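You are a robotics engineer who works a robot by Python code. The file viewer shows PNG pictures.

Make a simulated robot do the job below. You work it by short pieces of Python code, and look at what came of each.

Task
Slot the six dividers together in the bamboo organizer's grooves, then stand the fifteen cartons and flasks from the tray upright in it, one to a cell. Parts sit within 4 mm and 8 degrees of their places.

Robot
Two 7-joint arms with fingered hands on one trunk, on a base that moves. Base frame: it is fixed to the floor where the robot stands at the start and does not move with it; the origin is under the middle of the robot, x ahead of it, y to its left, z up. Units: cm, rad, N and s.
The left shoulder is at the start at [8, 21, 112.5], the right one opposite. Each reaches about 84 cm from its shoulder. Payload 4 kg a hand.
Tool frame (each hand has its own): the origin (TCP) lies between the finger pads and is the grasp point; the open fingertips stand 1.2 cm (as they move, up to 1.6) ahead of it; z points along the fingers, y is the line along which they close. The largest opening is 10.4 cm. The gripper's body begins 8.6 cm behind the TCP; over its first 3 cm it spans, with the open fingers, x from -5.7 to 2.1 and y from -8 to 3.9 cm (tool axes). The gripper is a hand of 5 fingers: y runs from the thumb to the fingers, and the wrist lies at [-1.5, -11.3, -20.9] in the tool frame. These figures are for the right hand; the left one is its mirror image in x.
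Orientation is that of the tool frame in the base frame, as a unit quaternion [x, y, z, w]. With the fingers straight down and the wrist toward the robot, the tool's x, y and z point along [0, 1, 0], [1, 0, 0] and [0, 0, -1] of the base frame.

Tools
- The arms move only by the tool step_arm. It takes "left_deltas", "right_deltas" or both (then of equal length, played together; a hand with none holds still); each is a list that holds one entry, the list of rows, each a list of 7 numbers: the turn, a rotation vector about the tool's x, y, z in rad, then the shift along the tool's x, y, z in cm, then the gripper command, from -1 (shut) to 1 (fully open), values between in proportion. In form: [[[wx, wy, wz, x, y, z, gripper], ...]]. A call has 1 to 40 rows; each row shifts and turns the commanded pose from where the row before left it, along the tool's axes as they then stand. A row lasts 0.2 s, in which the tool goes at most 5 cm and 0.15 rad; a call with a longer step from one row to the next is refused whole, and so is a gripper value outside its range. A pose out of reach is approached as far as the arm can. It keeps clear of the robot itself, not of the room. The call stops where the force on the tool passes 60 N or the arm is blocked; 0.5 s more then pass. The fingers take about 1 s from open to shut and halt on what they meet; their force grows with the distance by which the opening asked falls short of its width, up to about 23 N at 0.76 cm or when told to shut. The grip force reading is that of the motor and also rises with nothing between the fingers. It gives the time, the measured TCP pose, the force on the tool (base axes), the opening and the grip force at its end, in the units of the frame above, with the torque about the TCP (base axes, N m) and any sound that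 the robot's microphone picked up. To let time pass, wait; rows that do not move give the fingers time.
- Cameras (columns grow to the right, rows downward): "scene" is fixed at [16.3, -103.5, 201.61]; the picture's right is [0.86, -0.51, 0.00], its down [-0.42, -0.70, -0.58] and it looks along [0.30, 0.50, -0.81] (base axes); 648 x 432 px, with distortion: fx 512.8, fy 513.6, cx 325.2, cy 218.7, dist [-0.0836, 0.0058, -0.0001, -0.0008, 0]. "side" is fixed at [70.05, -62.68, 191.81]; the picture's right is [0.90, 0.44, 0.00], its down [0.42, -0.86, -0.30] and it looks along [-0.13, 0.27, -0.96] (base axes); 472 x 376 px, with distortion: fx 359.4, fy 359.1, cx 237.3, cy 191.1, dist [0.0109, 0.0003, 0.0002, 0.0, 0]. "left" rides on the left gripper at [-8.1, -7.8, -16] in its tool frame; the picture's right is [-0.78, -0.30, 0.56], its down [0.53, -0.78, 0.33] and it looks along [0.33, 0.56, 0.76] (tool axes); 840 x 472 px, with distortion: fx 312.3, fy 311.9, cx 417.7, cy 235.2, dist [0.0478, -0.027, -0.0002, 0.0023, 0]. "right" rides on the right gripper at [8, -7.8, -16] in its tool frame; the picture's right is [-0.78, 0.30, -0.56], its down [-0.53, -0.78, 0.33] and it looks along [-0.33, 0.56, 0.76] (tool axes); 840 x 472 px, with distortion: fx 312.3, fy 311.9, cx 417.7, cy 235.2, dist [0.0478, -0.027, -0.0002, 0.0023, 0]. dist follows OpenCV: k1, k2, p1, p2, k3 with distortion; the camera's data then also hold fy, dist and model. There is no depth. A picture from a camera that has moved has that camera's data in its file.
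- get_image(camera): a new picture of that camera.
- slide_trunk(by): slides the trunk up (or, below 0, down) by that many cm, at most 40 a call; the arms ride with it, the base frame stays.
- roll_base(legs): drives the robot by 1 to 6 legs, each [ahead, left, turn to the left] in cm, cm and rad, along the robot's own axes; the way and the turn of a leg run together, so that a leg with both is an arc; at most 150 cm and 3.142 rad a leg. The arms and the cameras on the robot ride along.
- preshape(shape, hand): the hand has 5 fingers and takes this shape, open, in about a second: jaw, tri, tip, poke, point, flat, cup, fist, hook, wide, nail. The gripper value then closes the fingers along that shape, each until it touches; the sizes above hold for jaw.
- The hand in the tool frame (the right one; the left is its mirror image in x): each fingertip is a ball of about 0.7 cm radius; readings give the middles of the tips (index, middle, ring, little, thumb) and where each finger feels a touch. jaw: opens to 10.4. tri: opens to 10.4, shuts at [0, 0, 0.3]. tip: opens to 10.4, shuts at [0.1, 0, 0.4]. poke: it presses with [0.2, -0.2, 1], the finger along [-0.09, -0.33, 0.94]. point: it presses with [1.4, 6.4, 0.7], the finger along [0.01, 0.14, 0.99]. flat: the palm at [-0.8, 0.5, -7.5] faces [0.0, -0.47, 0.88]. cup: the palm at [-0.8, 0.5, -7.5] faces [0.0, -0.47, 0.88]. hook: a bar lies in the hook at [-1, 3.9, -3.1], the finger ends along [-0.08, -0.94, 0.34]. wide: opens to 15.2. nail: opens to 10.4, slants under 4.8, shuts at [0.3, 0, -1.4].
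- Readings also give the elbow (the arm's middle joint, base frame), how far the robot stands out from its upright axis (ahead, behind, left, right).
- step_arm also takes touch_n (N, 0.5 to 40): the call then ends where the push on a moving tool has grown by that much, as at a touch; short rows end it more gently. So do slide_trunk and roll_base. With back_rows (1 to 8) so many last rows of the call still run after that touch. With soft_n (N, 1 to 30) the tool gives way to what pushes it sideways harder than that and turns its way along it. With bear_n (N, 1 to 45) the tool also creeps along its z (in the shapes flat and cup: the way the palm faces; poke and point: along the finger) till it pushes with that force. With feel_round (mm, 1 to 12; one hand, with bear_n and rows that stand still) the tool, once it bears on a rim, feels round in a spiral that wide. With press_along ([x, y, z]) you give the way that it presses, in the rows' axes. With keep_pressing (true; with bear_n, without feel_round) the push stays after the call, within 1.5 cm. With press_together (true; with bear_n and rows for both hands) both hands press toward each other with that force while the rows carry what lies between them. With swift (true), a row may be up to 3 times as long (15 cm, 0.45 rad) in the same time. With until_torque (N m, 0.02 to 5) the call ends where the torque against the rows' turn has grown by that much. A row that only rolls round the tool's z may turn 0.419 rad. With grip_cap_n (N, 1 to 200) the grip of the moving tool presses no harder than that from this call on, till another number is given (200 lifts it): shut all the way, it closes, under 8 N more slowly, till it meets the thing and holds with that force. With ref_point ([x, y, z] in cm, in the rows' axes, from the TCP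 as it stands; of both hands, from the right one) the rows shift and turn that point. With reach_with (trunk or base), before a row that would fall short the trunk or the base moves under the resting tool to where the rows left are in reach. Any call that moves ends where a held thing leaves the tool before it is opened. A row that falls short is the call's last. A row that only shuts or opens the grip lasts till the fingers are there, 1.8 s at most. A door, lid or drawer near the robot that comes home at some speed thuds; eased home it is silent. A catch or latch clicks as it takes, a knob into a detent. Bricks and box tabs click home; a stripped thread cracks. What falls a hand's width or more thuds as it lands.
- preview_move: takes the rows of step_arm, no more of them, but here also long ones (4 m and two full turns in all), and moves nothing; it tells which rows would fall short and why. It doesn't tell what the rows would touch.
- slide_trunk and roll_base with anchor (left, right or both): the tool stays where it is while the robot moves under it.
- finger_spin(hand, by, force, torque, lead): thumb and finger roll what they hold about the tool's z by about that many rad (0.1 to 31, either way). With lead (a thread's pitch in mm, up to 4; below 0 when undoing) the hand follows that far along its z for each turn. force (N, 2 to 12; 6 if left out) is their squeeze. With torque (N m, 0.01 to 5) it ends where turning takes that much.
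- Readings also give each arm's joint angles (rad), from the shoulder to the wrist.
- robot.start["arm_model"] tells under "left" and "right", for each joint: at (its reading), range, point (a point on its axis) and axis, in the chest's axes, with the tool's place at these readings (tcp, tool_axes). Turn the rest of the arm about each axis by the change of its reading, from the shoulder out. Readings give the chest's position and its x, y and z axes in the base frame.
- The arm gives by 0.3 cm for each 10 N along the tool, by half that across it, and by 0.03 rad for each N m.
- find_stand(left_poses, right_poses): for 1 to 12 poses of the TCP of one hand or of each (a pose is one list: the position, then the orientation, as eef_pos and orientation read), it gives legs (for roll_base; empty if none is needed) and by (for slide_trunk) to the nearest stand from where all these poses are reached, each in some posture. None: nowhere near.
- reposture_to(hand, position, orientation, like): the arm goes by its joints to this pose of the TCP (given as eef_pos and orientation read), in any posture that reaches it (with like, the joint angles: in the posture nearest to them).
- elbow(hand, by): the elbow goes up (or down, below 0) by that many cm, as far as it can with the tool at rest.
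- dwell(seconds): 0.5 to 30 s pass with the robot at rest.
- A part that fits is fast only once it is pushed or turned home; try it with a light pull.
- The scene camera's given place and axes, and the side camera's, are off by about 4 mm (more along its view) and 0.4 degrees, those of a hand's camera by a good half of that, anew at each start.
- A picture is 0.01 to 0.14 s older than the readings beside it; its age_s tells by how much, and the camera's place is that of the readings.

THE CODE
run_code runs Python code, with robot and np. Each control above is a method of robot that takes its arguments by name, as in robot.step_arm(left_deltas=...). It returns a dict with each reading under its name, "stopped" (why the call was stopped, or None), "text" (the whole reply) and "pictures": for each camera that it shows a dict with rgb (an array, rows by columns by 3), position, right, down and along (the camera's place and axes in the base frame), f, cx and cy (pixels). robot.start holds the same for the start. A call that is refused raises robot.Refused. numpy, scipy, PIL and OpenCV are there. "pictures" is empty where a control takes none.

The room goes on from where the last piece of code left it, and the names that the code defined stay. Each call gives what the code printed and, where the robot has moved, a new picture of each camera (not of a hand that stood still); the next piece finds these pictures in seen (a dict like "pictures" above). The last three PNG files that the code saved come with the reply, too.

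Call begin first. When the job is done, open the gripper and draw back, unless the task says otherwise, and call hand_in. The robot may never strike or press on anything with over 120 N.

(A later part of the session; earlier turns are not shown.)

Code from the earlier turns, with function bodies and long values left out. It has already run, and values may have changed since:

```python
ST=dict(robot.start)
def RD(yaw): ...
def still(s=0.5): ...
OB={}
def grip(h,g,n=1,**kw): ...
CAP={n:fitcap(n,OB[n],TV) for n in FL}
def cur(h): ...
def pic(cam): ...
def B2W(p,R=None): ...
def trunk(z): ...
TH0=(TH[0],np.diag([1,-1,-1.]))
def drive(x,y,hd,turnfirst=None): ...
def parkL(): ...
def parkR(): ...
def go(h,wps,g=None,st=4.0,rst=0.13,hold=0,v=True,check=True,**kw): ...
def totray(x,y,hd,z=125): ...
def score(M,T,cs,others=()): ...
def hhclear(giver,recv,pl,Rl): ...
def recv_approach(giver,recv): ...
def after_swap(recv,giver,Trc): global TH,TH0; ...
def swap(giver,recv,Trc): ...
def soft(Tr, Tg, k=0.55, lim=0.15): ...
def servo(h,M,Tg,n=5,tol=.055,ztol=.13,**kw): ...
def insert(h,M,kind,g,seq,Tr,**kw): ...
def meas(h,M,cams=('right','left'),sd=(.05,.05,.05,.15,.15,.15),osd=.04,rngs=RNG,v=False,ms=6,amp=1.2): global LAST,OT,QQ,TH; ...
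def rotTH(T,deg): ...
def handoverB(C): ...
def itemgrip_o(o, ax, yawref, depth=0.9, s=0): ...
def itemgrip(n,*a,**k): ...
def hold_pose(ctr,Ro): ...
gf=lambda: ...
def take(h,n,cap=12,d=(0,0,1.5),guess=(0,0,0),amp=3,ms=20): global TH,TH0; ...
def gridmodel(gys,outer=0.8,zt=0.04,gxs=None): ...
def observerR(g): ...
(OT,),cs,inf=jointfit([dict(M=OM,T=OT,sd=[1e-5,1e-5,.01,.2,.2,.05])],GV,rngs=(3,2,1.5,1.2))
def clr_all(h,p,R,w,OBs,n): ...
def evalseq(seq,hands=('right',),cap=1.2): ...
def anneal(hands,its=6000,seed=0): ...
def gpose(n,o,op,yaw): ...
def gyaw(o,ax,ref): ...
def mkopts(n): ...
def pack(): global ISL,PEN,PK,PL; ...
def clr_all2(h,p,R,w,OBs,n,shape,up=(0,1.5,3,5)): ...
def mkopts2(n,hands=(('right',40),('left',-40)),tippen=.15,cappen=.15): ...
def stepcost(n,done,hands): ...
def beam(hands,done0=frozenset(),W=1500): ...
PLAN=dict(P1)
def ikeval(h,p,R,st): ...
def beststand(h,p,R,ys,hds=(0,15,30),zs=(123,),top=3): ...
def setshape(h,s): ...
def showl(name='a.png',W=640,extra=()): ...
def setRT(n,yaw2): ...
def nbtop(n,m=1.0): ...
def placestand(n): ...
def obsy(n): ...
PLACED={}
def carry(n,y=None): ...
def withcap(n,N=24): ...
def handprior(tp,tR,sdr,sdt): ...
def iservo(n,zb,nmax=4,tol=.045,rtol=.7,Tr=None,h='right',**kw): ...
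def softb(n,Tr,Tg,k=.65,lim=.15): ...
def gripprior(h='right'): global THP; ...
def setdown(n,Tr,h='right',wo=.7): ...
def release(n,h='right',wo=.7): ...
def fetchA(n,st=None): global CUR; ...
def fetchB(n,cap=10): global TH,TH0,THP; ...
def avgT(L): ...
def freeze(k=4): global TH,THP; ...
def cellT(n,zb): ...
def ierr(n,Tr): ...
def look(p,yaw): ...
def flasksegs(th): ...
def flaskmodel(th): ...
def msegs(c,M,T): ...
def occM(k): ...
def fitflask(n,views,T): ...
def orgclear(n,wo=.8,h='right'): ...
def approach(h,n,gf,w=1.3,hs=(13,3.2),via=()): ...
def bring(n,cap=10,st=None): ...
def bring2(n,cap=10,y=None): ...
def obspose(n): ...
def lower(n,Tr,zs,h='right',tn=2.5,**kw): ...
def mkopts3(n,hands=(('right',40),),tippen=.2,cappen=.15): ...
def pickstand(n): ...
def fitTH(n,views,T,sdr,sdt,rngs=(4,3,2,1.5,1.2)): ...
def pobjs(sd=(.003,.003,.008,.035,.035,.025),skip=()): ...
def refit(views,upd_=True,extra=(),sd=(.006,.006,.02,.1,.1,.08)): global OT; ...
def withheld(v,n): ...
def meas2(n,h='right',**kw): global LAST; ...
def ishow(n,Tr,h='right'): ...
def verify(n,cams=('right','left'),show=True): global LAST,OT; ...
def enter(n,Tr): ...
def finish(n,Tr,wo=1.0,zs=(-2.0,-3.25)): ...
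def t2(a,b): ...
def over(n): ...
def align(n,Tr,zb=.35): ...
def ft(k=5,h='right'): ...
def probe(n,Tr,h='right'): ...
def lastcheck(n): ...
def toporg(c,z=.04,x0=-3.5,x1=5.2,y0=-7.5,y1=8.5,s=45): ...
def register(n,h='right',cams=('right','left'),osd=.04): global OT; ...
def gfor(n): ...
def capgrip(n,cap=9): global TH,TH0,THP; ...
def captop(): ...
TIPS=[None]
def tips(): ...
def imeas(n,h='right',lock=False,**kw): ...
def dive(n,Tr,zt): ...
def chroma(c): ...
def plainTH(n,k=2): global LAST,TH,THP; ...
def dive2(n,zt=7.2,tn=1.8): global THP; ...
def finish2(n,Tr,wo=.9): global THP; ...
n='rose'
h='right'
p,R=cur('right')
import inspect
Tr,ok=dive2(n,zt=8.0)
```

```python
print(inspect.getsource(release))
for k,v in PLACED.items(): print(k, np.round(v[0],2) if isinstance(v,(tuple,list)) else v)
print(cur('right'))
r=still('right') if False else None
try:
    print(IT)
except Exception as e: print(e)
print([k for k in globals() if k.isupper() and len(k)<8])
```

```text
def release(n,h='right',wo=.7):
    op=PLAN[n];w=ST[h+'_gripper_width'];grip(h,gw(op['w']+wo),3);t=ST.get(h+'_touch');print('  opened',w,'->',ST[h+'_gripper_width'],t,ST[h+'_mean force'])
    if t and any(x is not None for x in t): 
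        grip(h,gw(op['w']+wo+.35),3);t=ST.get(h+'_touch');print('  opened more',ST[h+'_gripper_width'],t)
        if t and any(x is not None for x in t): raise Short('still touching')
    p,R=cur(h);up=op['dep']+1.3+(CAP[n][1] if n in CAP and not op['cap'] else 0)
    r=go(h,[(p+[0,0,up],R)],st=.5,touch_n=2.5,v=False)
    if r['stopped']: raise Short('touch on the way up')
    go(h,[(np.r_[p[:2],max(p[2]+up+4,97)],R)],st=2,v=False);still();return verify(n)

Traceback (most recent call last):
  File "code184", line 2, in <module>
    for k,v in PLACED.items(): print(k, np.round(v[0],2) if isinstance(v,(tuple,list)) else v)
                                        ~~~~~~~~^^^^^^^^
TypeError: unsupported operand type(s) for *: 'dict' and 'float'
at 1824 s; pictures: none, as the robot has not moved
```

```python
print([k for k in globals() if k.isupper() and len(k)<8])
for k in ['rose','pinkbox','cream','green','tan','brown','grey']:
    print(k, PLAN[k], CAP.get(k), np.round(cellT(k,0)[0],2))
print(cur('right'), OT[0])
for k in ['DIM','SZ','SIZE','IT','ITEMS']:
    if k in globals(): print(k, globals()[k])
```

```text
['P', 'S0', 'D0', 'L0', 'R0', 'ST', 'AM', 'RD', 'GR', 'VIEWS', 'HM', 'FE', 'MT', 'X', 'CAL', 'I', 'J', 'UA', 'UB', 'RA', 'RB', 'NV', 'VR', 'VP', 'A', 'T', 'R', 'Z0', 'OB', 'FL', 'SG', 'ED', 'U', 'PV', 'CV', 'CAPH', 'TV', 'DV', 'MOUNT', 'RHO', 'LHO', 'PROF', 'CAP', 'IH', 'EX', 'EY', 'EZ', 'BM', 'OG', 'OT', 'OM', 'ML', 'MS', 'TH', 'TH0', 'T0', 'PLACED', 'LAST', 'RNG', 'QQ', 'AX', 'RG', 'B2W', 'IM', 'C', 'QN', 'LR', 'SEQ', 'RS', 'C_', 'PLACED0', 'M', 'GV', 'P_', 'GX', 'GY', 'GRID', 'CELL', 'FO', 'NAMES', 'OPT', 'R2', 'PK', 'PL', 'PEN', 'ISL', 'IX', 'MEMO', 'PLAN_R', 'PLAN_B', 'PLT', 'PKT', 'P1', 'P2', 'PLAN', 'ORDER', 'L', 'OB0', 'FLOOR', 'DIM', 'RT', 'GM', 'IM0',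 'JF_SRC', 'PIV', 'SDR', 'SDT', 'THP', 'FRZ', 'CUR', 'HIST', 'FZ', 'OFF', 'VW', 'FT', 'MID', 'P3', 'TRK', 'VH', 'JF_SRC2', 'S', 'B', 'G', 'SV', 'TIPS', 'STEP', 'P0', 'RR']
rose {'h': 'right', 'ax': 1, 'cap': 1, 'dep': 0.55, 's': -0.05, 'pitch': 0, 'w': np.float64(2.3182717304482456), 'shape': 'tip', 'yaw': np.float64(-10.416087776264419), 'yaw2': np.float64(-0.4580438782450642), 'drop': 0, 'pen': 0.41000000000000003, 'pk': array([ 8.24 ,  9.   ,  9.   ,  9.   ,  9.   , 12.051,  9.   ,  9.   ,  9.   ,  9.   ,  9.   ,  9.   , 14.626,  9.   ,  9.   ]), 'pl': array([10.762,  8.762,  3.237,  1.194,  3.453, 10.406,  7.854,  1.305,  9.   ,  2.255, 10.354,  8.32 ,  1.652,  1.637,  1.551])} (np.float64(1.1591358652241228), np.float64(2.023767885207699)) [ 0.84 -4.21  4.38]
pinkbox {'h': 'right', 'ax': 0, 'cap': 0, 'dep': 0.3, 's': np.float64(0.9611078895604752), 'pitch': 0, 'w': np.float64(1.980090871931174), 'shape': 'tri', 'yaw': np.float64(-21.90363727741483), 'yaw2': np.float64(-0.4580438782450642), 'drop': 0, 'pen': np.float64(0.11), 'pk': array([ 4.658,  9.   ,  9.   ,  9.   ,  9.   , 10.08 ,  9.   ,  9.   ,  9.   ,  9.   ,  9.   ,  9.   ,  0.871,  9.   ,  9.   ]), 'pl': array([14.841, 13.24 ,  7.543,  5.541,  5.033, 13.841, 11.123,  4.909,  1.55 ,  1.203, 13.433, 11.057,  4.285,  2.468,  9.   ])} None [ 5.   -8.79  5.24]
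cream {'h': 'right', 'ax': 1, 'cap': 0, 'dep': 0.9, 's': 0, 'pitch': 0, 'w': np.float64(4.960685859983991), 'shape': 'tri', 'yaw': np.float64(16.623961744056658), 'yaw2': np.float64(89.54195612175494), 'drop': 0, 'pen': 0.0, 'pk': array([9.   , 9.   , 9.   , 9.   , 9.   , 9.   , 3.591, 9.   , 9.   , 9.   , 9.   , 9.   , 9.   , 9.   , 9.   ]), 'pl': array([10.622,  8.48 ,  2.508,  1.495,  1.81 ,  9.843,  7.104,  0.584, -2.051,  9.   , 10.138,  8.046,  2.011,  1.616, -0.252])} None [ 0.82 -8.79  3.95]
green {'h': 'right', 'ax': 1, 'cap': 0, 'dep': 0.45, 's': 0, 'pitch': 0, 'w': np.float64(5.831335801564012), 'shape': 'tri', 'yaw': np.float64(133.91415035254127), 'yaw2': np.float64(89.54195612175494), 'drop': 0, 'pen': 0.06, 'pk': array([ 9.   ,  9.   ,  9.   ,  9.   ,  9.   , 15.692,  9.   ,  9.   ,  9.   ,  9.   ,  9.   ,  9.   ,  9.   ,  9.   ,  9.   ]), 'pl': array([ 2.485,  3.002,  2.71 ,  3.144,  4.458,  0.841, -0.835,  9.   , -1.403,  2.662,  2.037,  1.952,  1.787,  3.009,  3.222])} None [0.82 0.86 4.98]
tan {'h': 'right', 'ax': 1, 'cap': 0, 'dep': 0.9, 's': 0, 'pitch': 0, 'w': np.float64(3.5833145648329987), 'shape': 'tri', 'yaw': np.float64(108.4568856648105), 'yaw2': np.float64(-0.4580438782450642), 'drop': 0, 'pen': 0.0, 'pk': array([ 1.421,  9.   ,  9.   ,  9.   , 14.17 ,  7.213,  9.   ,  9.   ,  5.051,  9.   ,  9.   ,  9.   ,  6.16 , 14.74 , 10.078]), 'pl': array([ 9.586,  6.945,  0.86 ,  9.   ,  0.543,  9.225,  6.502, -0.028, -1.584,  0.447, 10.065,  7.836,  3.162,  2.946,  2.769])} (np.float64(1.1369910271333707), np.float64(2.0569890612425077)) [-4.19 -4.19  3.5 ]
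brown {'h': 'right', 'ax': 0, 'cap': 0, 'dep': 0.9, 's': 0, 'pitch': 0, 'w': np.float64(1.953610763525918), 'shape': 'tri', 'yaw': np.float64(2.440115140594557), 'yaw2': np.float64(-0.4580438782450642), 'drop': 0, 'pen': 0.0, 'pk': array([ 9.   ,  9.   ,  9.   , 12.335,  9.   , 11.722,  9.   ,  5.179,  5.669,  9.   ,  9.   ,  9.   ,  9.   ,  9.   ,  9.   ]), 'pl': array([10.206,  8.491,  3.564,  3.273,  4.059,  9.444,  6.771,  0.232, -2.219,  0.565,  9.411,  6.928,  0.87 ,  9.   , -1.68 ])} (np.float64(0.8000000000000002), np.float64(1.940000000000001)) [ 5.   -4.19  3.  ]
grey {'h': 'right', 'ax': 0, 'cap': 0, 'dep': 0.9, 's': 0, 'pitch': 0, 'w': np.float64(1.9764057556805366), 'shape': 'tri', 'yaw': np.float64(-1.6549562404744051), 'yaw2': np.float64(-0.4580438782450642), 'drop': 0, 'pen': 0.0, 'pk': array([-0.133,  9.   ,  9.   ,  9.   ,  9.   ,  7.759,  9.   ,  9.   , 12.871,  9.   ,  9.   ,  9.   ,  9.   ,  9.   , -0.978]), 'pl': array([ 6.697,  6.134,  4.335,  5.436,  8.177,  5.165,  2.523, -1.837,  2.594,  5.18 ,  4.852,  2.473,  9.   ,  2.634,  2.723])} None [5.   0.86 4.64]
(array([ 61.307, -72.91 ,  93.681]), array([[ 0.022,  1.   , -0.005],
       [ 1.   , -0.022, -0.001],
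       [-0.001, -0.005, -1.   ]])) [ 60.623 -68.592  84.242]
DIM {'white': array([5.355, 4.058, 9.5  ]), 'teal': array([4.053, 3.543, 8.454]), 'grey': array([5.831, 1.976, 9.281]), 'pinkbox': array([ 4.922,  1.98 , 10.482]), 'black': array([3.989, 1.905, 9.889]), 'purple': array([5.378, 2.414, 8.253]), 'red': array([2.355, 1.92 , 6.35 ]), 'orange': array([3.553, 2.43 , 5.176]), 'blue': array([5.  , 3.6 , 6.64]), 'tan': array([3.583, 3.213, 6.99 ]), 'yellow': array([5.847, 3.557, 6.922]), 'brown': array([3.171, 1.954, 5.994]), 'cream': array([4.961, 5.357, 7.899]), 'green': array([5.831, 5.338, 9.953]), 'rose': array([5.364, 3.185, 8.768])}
at 1824 s; pictures: none, as the robot has not moved
```

```python
Tr=finish2(n,Tr)
print(cur('right'))
```

```text
(fingers stepped) [-0.02  0.02 -0.17  0.12 -0.04 -0.02]
 rose: e [-0.01  0.1 ] z -1.97 rot [ 0.2  0.1 -0.2] F [-0.08, -0.25, -1.55] q 0.51 [(33, 0.39), (37, 0.45)] sh [0.   0.01 0.01] inhand [0.08 0.07 5.8 ] [ 0.4  0.1 -0.3]
   (fingers stepped) [ 0.    0.    0.   -0.13  0.1  -0.03]
 rose: e [-0.06  0.03] z -3.21 rot [ 0.3  0.1 -0.2] F [0.15, 0.09, -1.59] q 0.41 [(30, 0.23), (34, 0.38)] sh [-0.    0.01 -0.  ] inhand [0.08 0.07 5.8 ] [ 0.4  0.1 -0.3]
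  down: stopped in row 5 (right hand): the force on the tool changed by as much as was asked; the commanded pose now lies on the row's line, as far along as the tool got
   (fingers stepped) [ 0.    0.    0.    0.08 -0.14 -0.03]
 rose: e [ 0.02 -0.04] z -3.57 rot [ 0.3  0.  -0.2] F [0.25, -0.25, 0.08] q 0.26 [(23, 0.17), (19, 0.23)] sh [-0.  0.  0.] inhand [0.08 0.07 5.8 ] [ 0.4  0.1 -0.3]
  opened 1.93 -> 3.27 None [0.13, -0.15, 0.06]
PLACED rose: e [-0.02 -0.  ] z -3.52 rot [0.3 0.1 0.2] org [ 60.64 -68.59  84.23] -0.54 {0: (192, 0.26), 1: (189, 0.34), 100: (60, 0.14), 101: (52, 0.32)}
(array([ 61.342, -72.886,  96.959]), array([[ 0.022,  1.   , -0.003],
       [ 1.   , -0.022, -0.001],
       [-0.002, -0.003, -1.   ]]))
at 1835 s; pictures: scene, right, side, a.png
```

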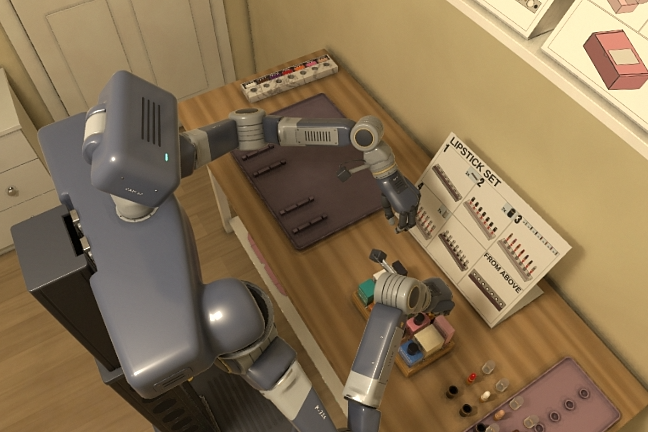

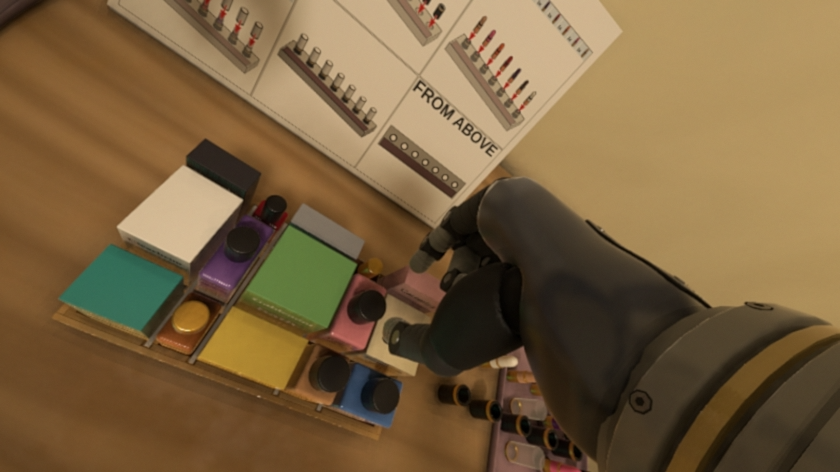

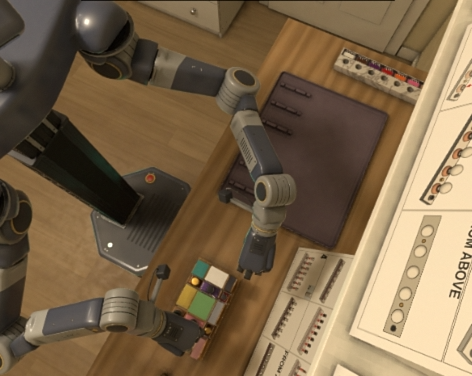

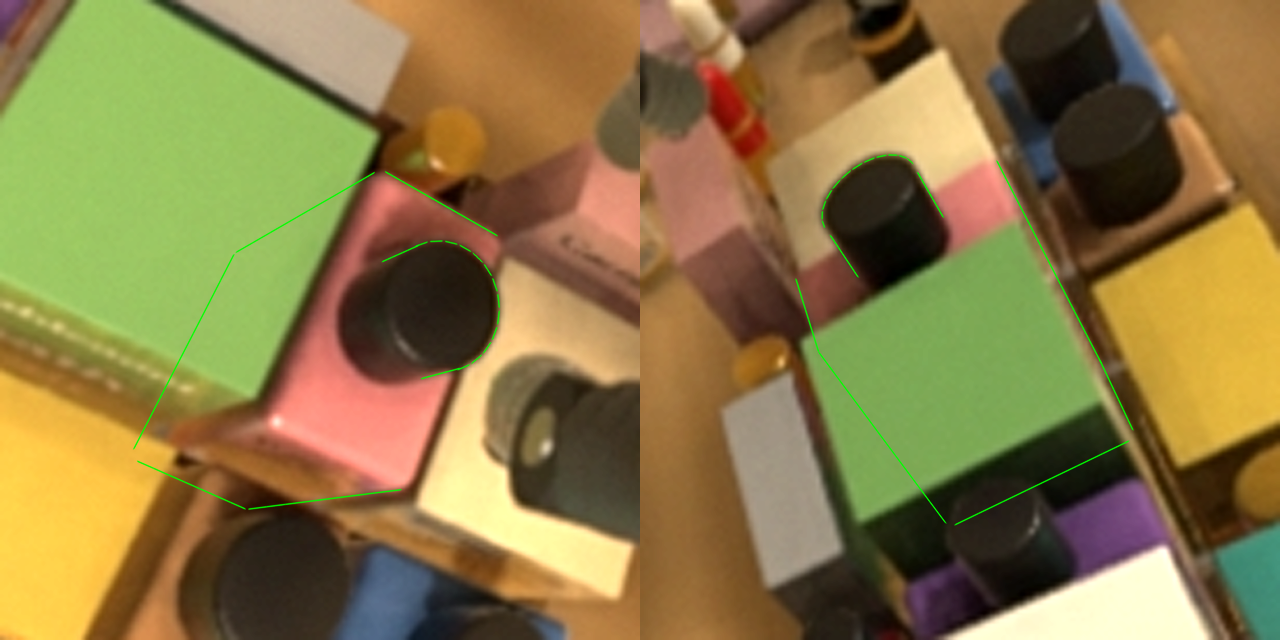

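```python
p,R=cur('right');go('right',[(np.r_[p[:2],105],R)],st=2,v=False)
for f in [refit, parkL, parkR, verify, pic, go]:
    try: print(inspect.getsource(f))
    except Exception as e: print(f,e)
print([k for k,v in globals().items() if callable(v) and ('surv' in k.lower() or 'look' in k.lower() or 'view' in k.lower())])
```

```text
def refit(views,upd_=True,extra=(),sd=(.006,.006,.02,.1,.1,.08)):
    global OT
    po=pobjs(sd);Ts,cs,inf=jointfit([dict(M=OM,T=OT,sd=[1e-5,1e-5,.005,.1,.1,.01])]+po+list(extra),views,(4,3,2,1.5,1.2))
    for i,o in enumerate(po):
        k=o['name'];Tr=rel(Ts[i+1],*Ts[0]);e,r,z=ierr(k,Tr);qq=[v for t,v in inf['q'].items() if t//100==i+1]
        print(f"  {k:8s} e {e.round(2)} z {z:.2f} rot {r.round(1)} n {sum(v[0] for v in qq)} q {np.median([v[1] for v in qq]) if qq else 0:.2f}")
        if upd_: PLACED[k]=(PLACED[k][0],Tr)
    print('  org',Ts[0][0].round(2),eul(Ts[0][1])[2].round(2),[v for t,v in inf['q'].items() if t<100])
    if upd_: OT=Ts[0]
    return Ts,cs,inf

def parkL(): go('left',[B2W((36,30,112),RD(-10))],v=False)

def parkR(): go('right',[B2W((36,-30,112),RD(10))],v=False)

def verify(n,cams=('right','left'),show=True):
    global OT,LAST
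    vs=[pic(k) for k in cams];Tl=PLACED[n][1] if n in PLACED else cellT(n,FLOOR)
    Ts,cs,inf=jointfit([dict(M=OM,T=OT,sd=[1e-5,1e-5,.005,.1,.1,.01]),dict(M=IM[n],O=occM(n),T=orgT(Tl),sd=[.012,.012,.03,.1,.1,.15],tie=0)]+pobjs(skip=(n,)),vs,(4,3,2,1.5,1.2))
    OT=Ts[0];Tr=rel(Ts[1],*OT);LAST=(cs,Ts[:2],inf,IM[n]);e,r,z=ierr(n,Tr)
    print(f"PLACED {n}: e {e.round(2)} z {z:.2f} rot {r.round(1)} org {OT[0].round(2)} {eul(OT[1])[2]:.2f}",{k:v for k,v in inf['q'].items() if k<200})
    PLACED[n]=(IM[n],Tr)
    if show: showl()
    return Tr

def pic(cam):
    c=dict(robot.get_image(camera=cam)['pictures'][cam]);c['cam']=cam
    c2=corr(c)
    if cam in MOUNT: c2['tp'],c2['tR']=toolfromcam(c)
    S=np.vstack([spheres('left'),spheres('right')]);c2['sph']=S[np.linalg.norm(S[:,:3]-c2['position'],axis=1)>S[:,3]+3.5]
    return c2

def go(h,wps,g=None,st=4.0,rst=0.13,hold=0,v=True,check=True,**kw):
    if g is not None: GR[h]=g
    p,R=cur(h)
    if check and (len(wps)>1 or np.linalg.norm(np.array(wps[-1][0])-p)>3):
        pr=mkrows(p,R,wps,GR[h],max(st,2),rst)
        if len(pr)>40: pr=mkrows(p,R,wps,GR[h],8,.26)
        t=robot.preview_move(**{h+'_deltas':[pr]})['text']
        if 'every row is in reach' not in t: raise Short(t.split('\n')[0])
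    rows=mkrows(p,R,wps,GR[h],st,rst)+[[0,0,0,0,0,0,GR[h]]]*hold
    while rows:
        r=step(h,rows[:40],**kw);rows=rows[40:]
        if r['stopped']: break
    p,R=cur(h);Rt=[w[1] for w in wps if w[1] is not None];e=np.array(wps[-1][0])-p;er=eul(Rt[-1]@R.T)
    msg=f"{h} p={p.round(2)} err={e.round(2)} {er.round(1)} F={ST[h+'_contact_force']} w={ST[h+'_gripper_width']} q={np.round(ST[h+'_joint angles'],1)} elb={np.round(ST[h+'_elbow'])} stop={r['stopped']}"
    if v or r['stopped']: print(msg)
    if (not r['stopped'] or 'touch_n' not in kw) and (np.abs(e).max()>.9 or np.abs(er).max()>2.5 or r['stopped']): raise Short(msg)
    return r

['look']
at 1836 s; pictures: scene, right, side
```

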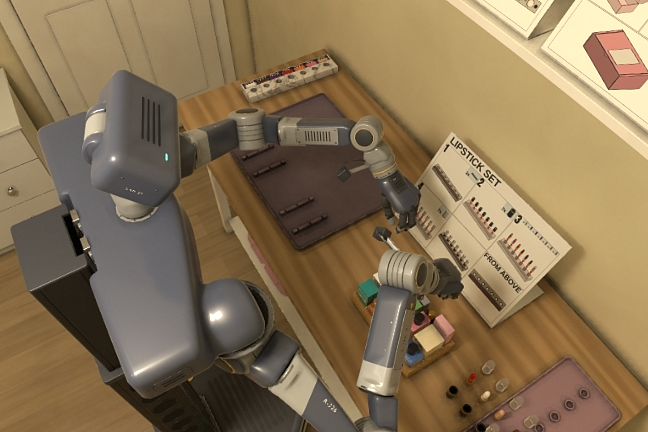

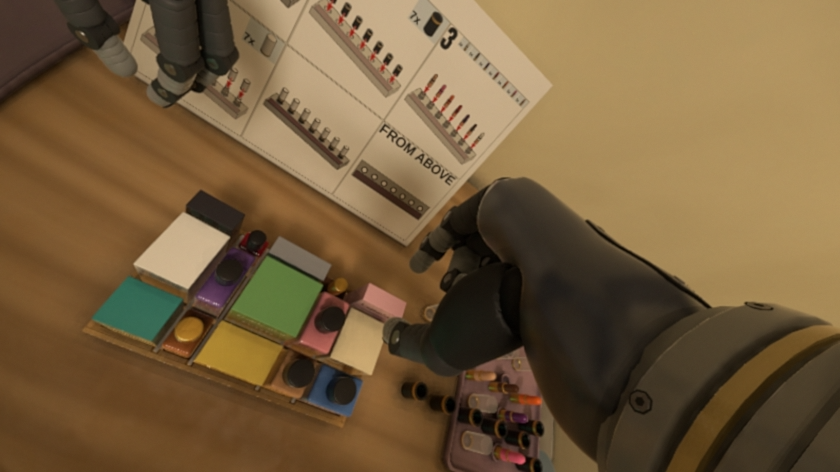

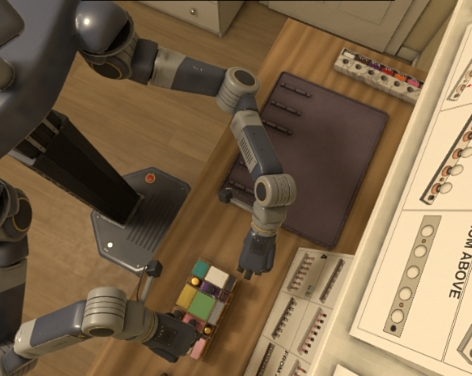

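```python
still();V=[pic('right'),pic('left')]
go('right',[(np.array([62,-84,104.]),RD(0))],st=2);still();V+=[pic('right'),pic('left')]
go('right',[(np.array([57,-80,102.]),RD(0))],st=2);still();V+=[pic('right')]
Ts,cs,inf=refit(V)
from PIL import Image
def cropo(c,s=2.6):
    import cv2
    P_=np.array([OT[0]+[dx,dy,dz] for dx in(-8,8) for dy in(-14,14) for dz in(-4,7)])
    d=P_-c['position'];u=c['cx']+c['f']*(d@c['right'])/(d@c['down']*0+d@c['along']);v=c['cy']+c['f']*(d@c['down'])/(d@c['along'])
    H,W=c['rgb'].shape[:2];x0,x1,y0,y1=int(max(0,u.min())),int(min(W,u.max())),int(max(0,v.min())),int(min(H,v.max()))
    im=np.asarray(c['rgb'])[y0:y1,x0:x1]
    return cv2.resize(im,None,fx=s,fy=s,interpolation=cv2.INTER_CUBIC)
for i,k in enumerate([0,3,4]): Image.fromarray(cropo(V[k])).save(f'f{i}.png')
```

```text
right p=[ 62.14 -83.99 103.92] err=[-0.14 -0.01  0.08] [-0.1 -0.2  0. ] F=[-0.8, -0.1, -0.2] w=3.27 q=[ 1.3  1.1 -1.1  1.8  1.  -1.4  0.3] elb=[ 26. -95. 110.] stop=None
right p=[ 57.07 -79.88 101.99] err=[-0.07 -0.12  0.01] [-0.3  0.5  0.1] F=[-0.2, 0.4, 0.9] w=3.27 q=[ 1.4  1.  -1.2  2.1  0.9 -1.5  0.4] elb=[ 23. -94. 108.] stop=None
  brown    e [0.05 0.06] z -3.72 rot [ 0.2 -0.   0.3] n 61 q 0.24
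  red      e [ 0.06 -0.05] z -3.36 rot [0.3 0.4 0.3] n 79 q 0.29
  black    e [-0.04  0.06] z -3.49 rot [-0.1  0.  -0.4] n 399 q 0.14
  orange   e [0.06 0.05] z -3.53 rot [0.1 0.2 1.4] n 201 q 0.20
  yellow   e [-0.03  0.  ] z -3.53 rot [-0.4 -0.5 -0.2] n 521 q 0.18
  tan      e [0.03 0.03] z -3.46 rot [ 0.2 -0.1 -0.5] n 326 q 0.28
  blue     e [ 0.01 -0.03] z -3.56 rot [0.8 0.5 0.2] n 354 q 0.25
  teal     e [ 0.02 -0.17] z -3.47 rot [-0.4 -0.1  0.6] n 464 q 0.29
  white    e [ 0.1  -0.07] z -3.50 rot [-0.2  0.  -0.6] n 592 q 0.18
  cream    e [ 0.05 -0.06] z -3.53 rot [-0.4 -0.2  0.8] n 438 q 0.10
  pinkbox  e [ 0.02 -0.  ] z -3.49 rot [-0.6 -0.6  1. ] n 426 q 0.20
  grey     e [0.07 0.06] z -3.51 rot [ 0.  -0.2  0.4] n 404 q 0.17
  green    e [ 0.07 -0.06] z -3.57 rot [-0.2 -0.4  0.3] n 622 q 0.20
  purple   e [-0.06 -0.02] z -3.45 rot [-0.3  0.1  0.5] n 298 q 0.55
  rose     e [-0.02 -0.02] z -3.55 rot [0.3 0.1 0.2] n 348 q 0.24
  org [ 60.65 -68.54  84.23] -0.47 [(182, 0.29), (197, 0.34), (157, 0.16), (197, 0.36), (148, 0.48)]
at 1841 s; pictures: scene, right, side, f0.png, f1.png, f2.png
```

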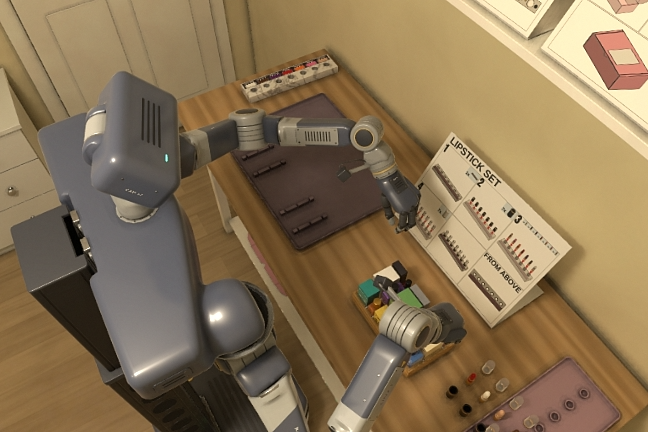

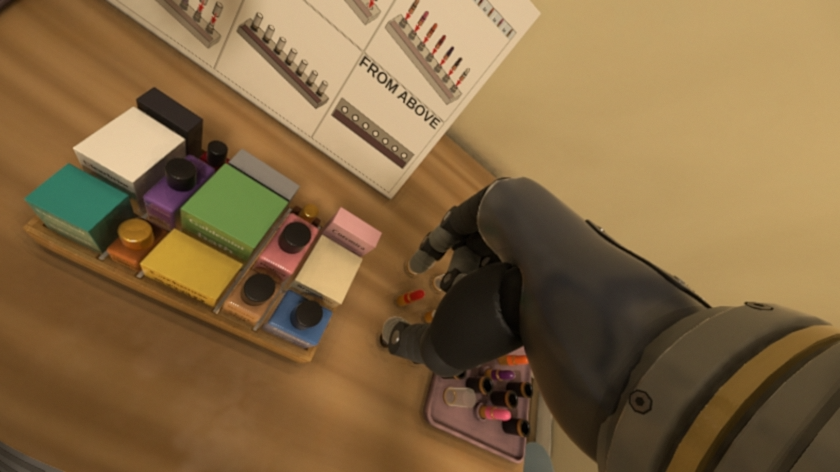

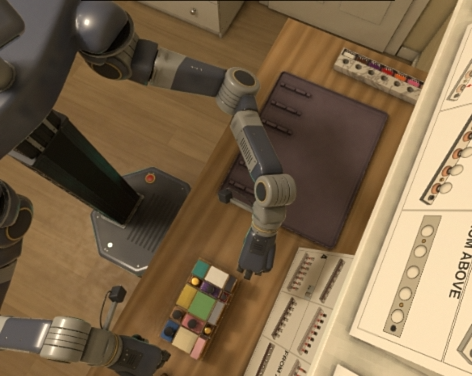

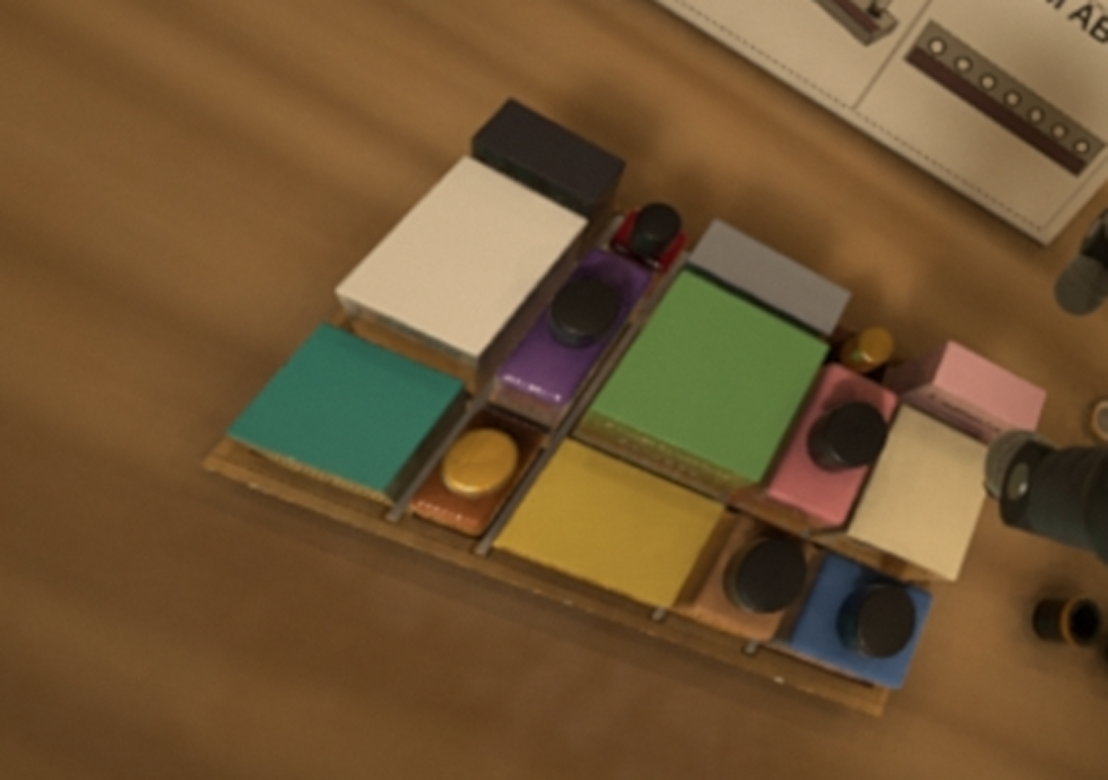

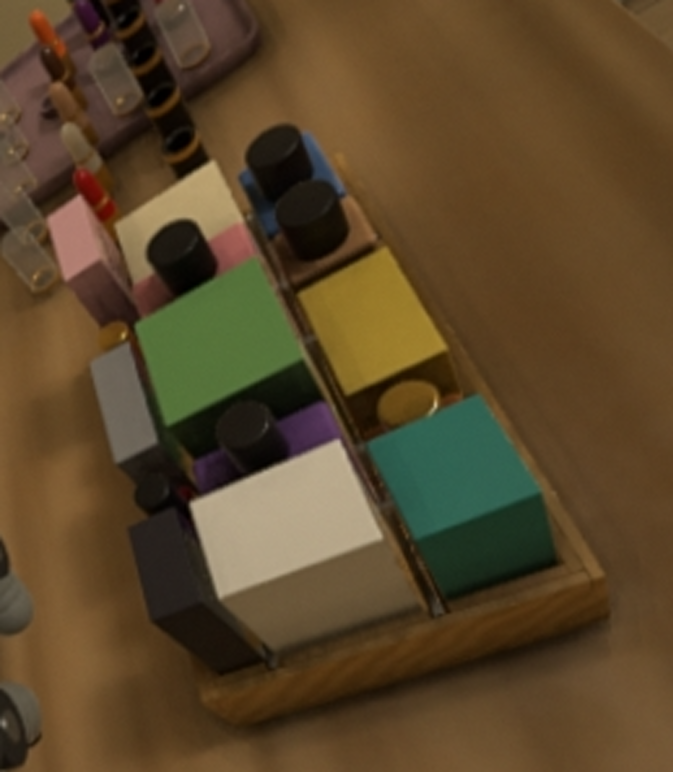

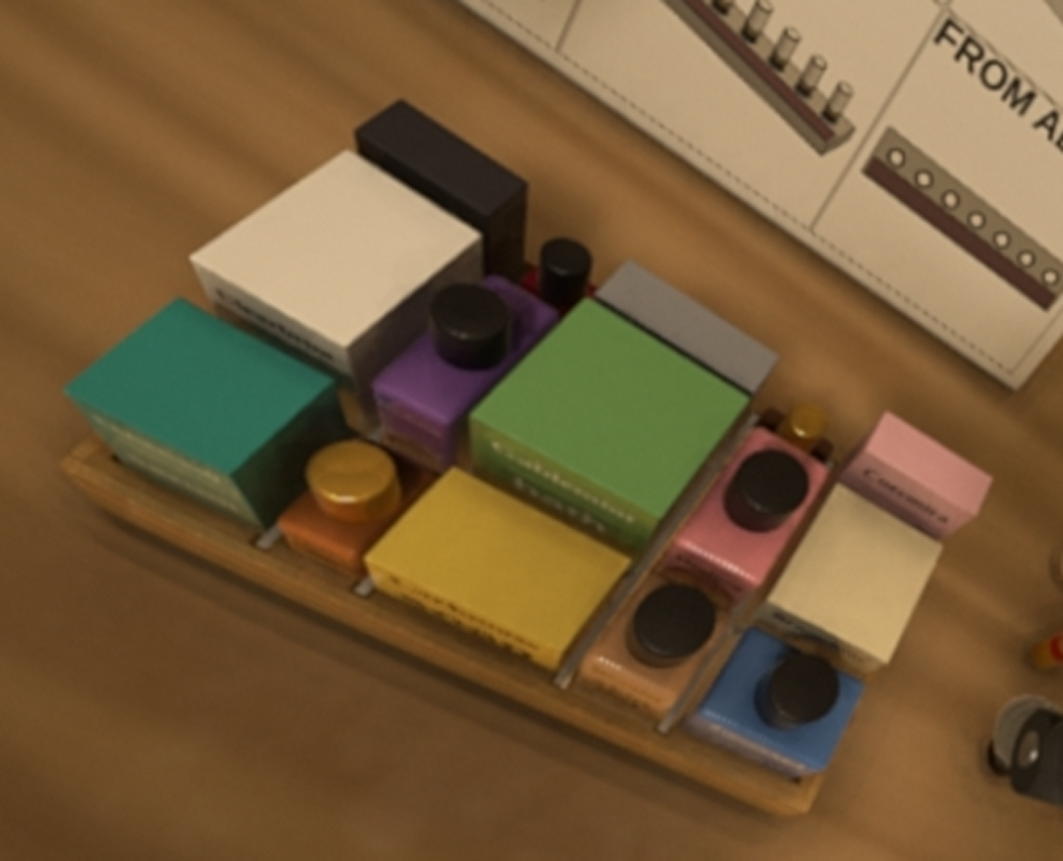

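```python
for h in ('left','right'):
    p,R=cur(h);go(h,[(np.r_[p[:2],108],R)],st=2,v=False)
parkL();parkR()
for h in ('left','right'):
    grip(h,1,6)
still()
print(cur('left')[0],cur('right')[0],ST['left_gripper_width'],ST['right_gripper_width'])
import cv2
a=np.asarray(robot.get_image(camera='scene')['pictures']['scene']['rgb']);b=np.asarray(robot.start['pictures']['scene']['rgb'])
Image.fromarray(cv2.resize(np.hstack([b,a]),None,fx=1.4,fy=1.4,interpolation=cv2.INTER_CUBIC)).save('g0.png')
a=np.asarray(robot.get_image(camera='side')['pictures']['side']['rgb']);b=np.asarray(robot.start['pictures']['side']['rgb'])
Image.fromarray(cv2.resize(np.hstack([b,a]),None,fx=1.9,fy=1.9,interpolation=cv2.INTER_CUBIC)).save('g1.png')
```

```text
[ 48.701 -17.801 111.985] [ 48.748 -78.147 111.843] 10.12 9.56
at 1859 s; pictures: scene, right, left, side, g0.png, g1.png
```

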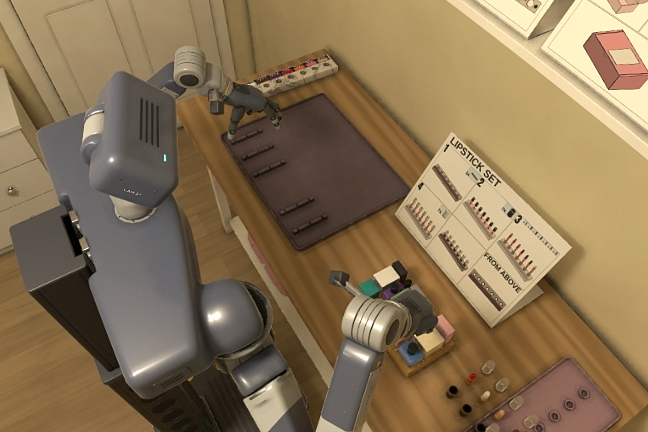

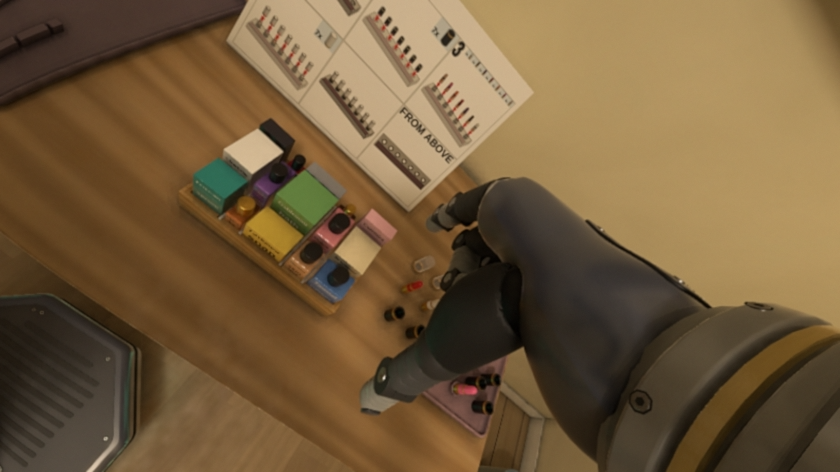

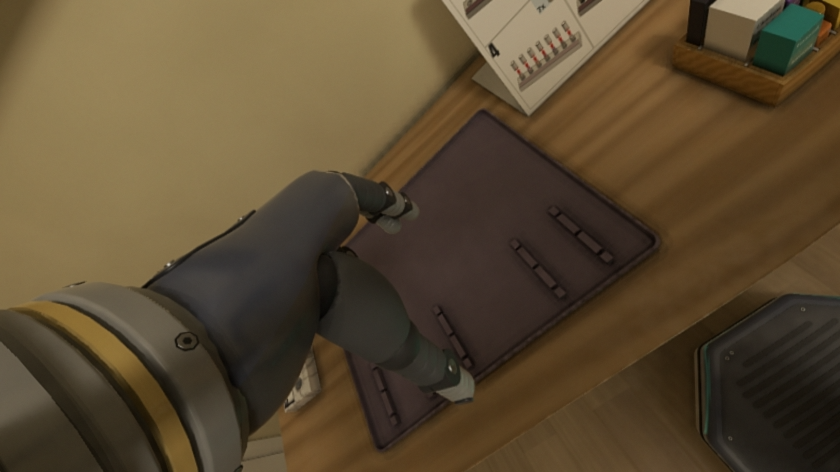

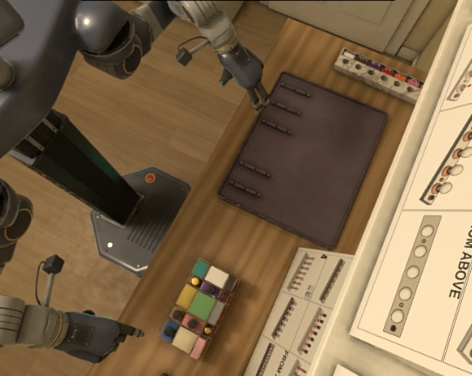

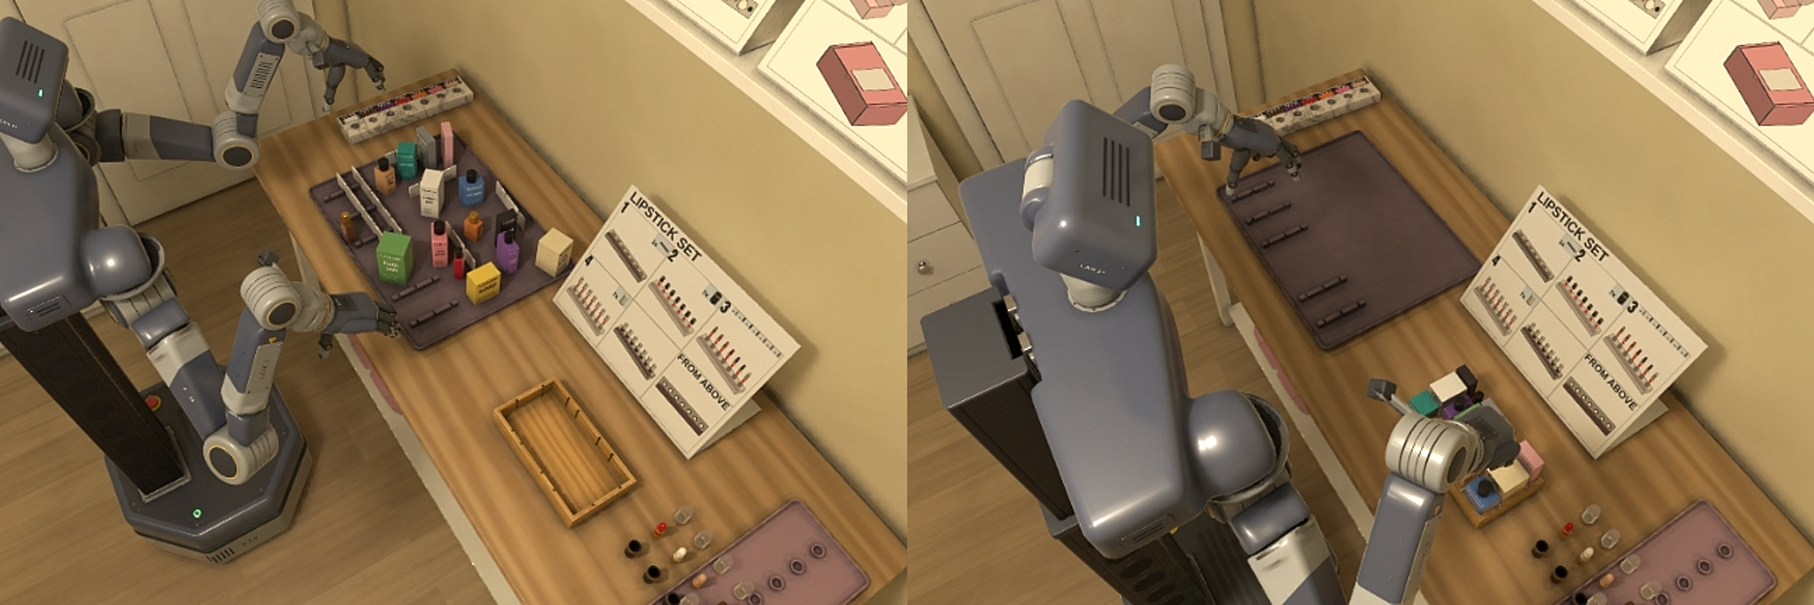

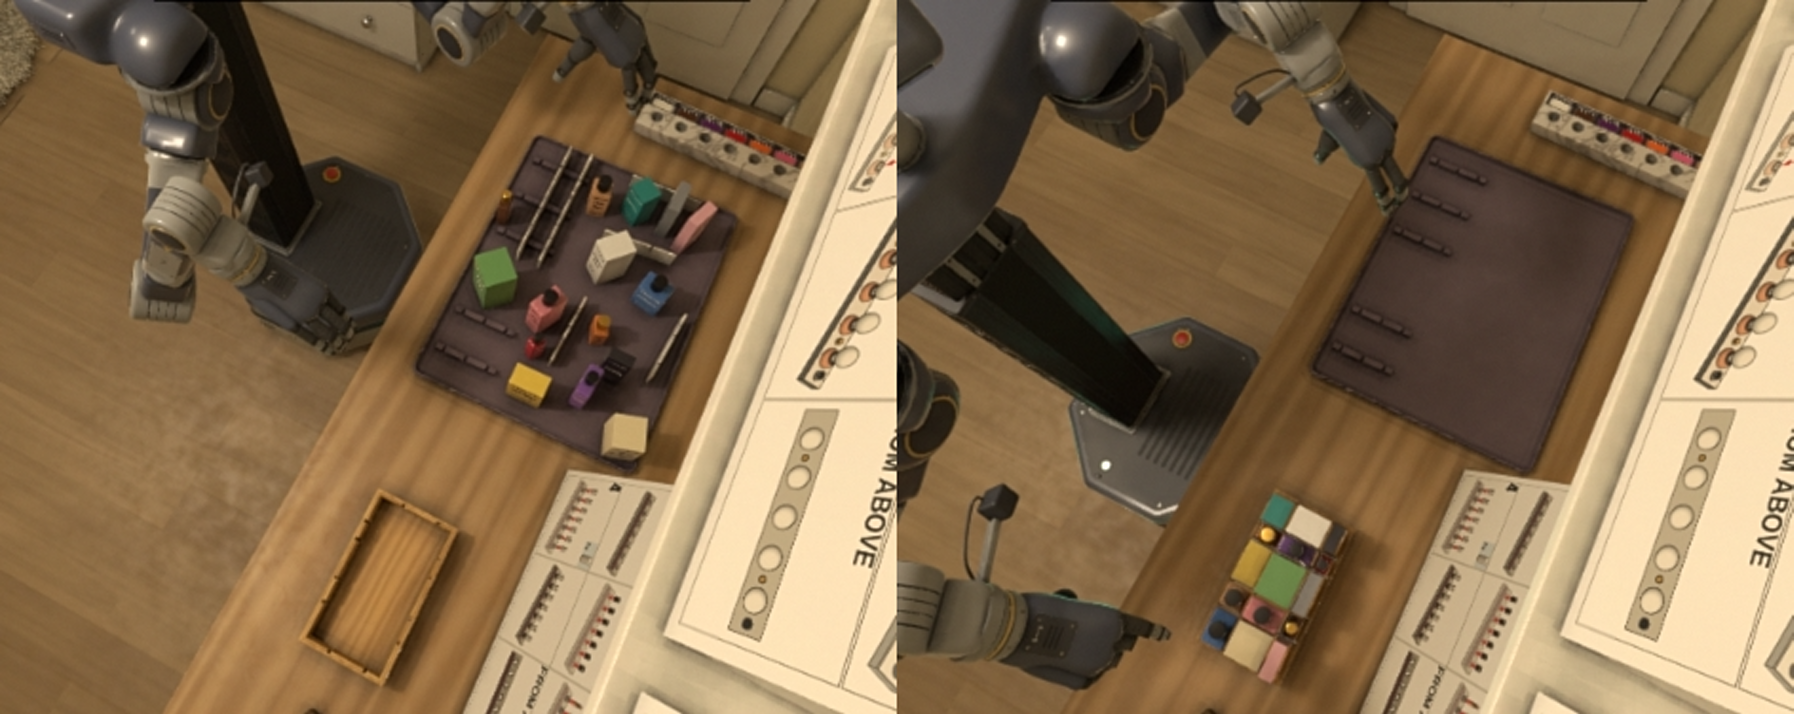

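Request:
hand_in()

```text
Handed in.
```

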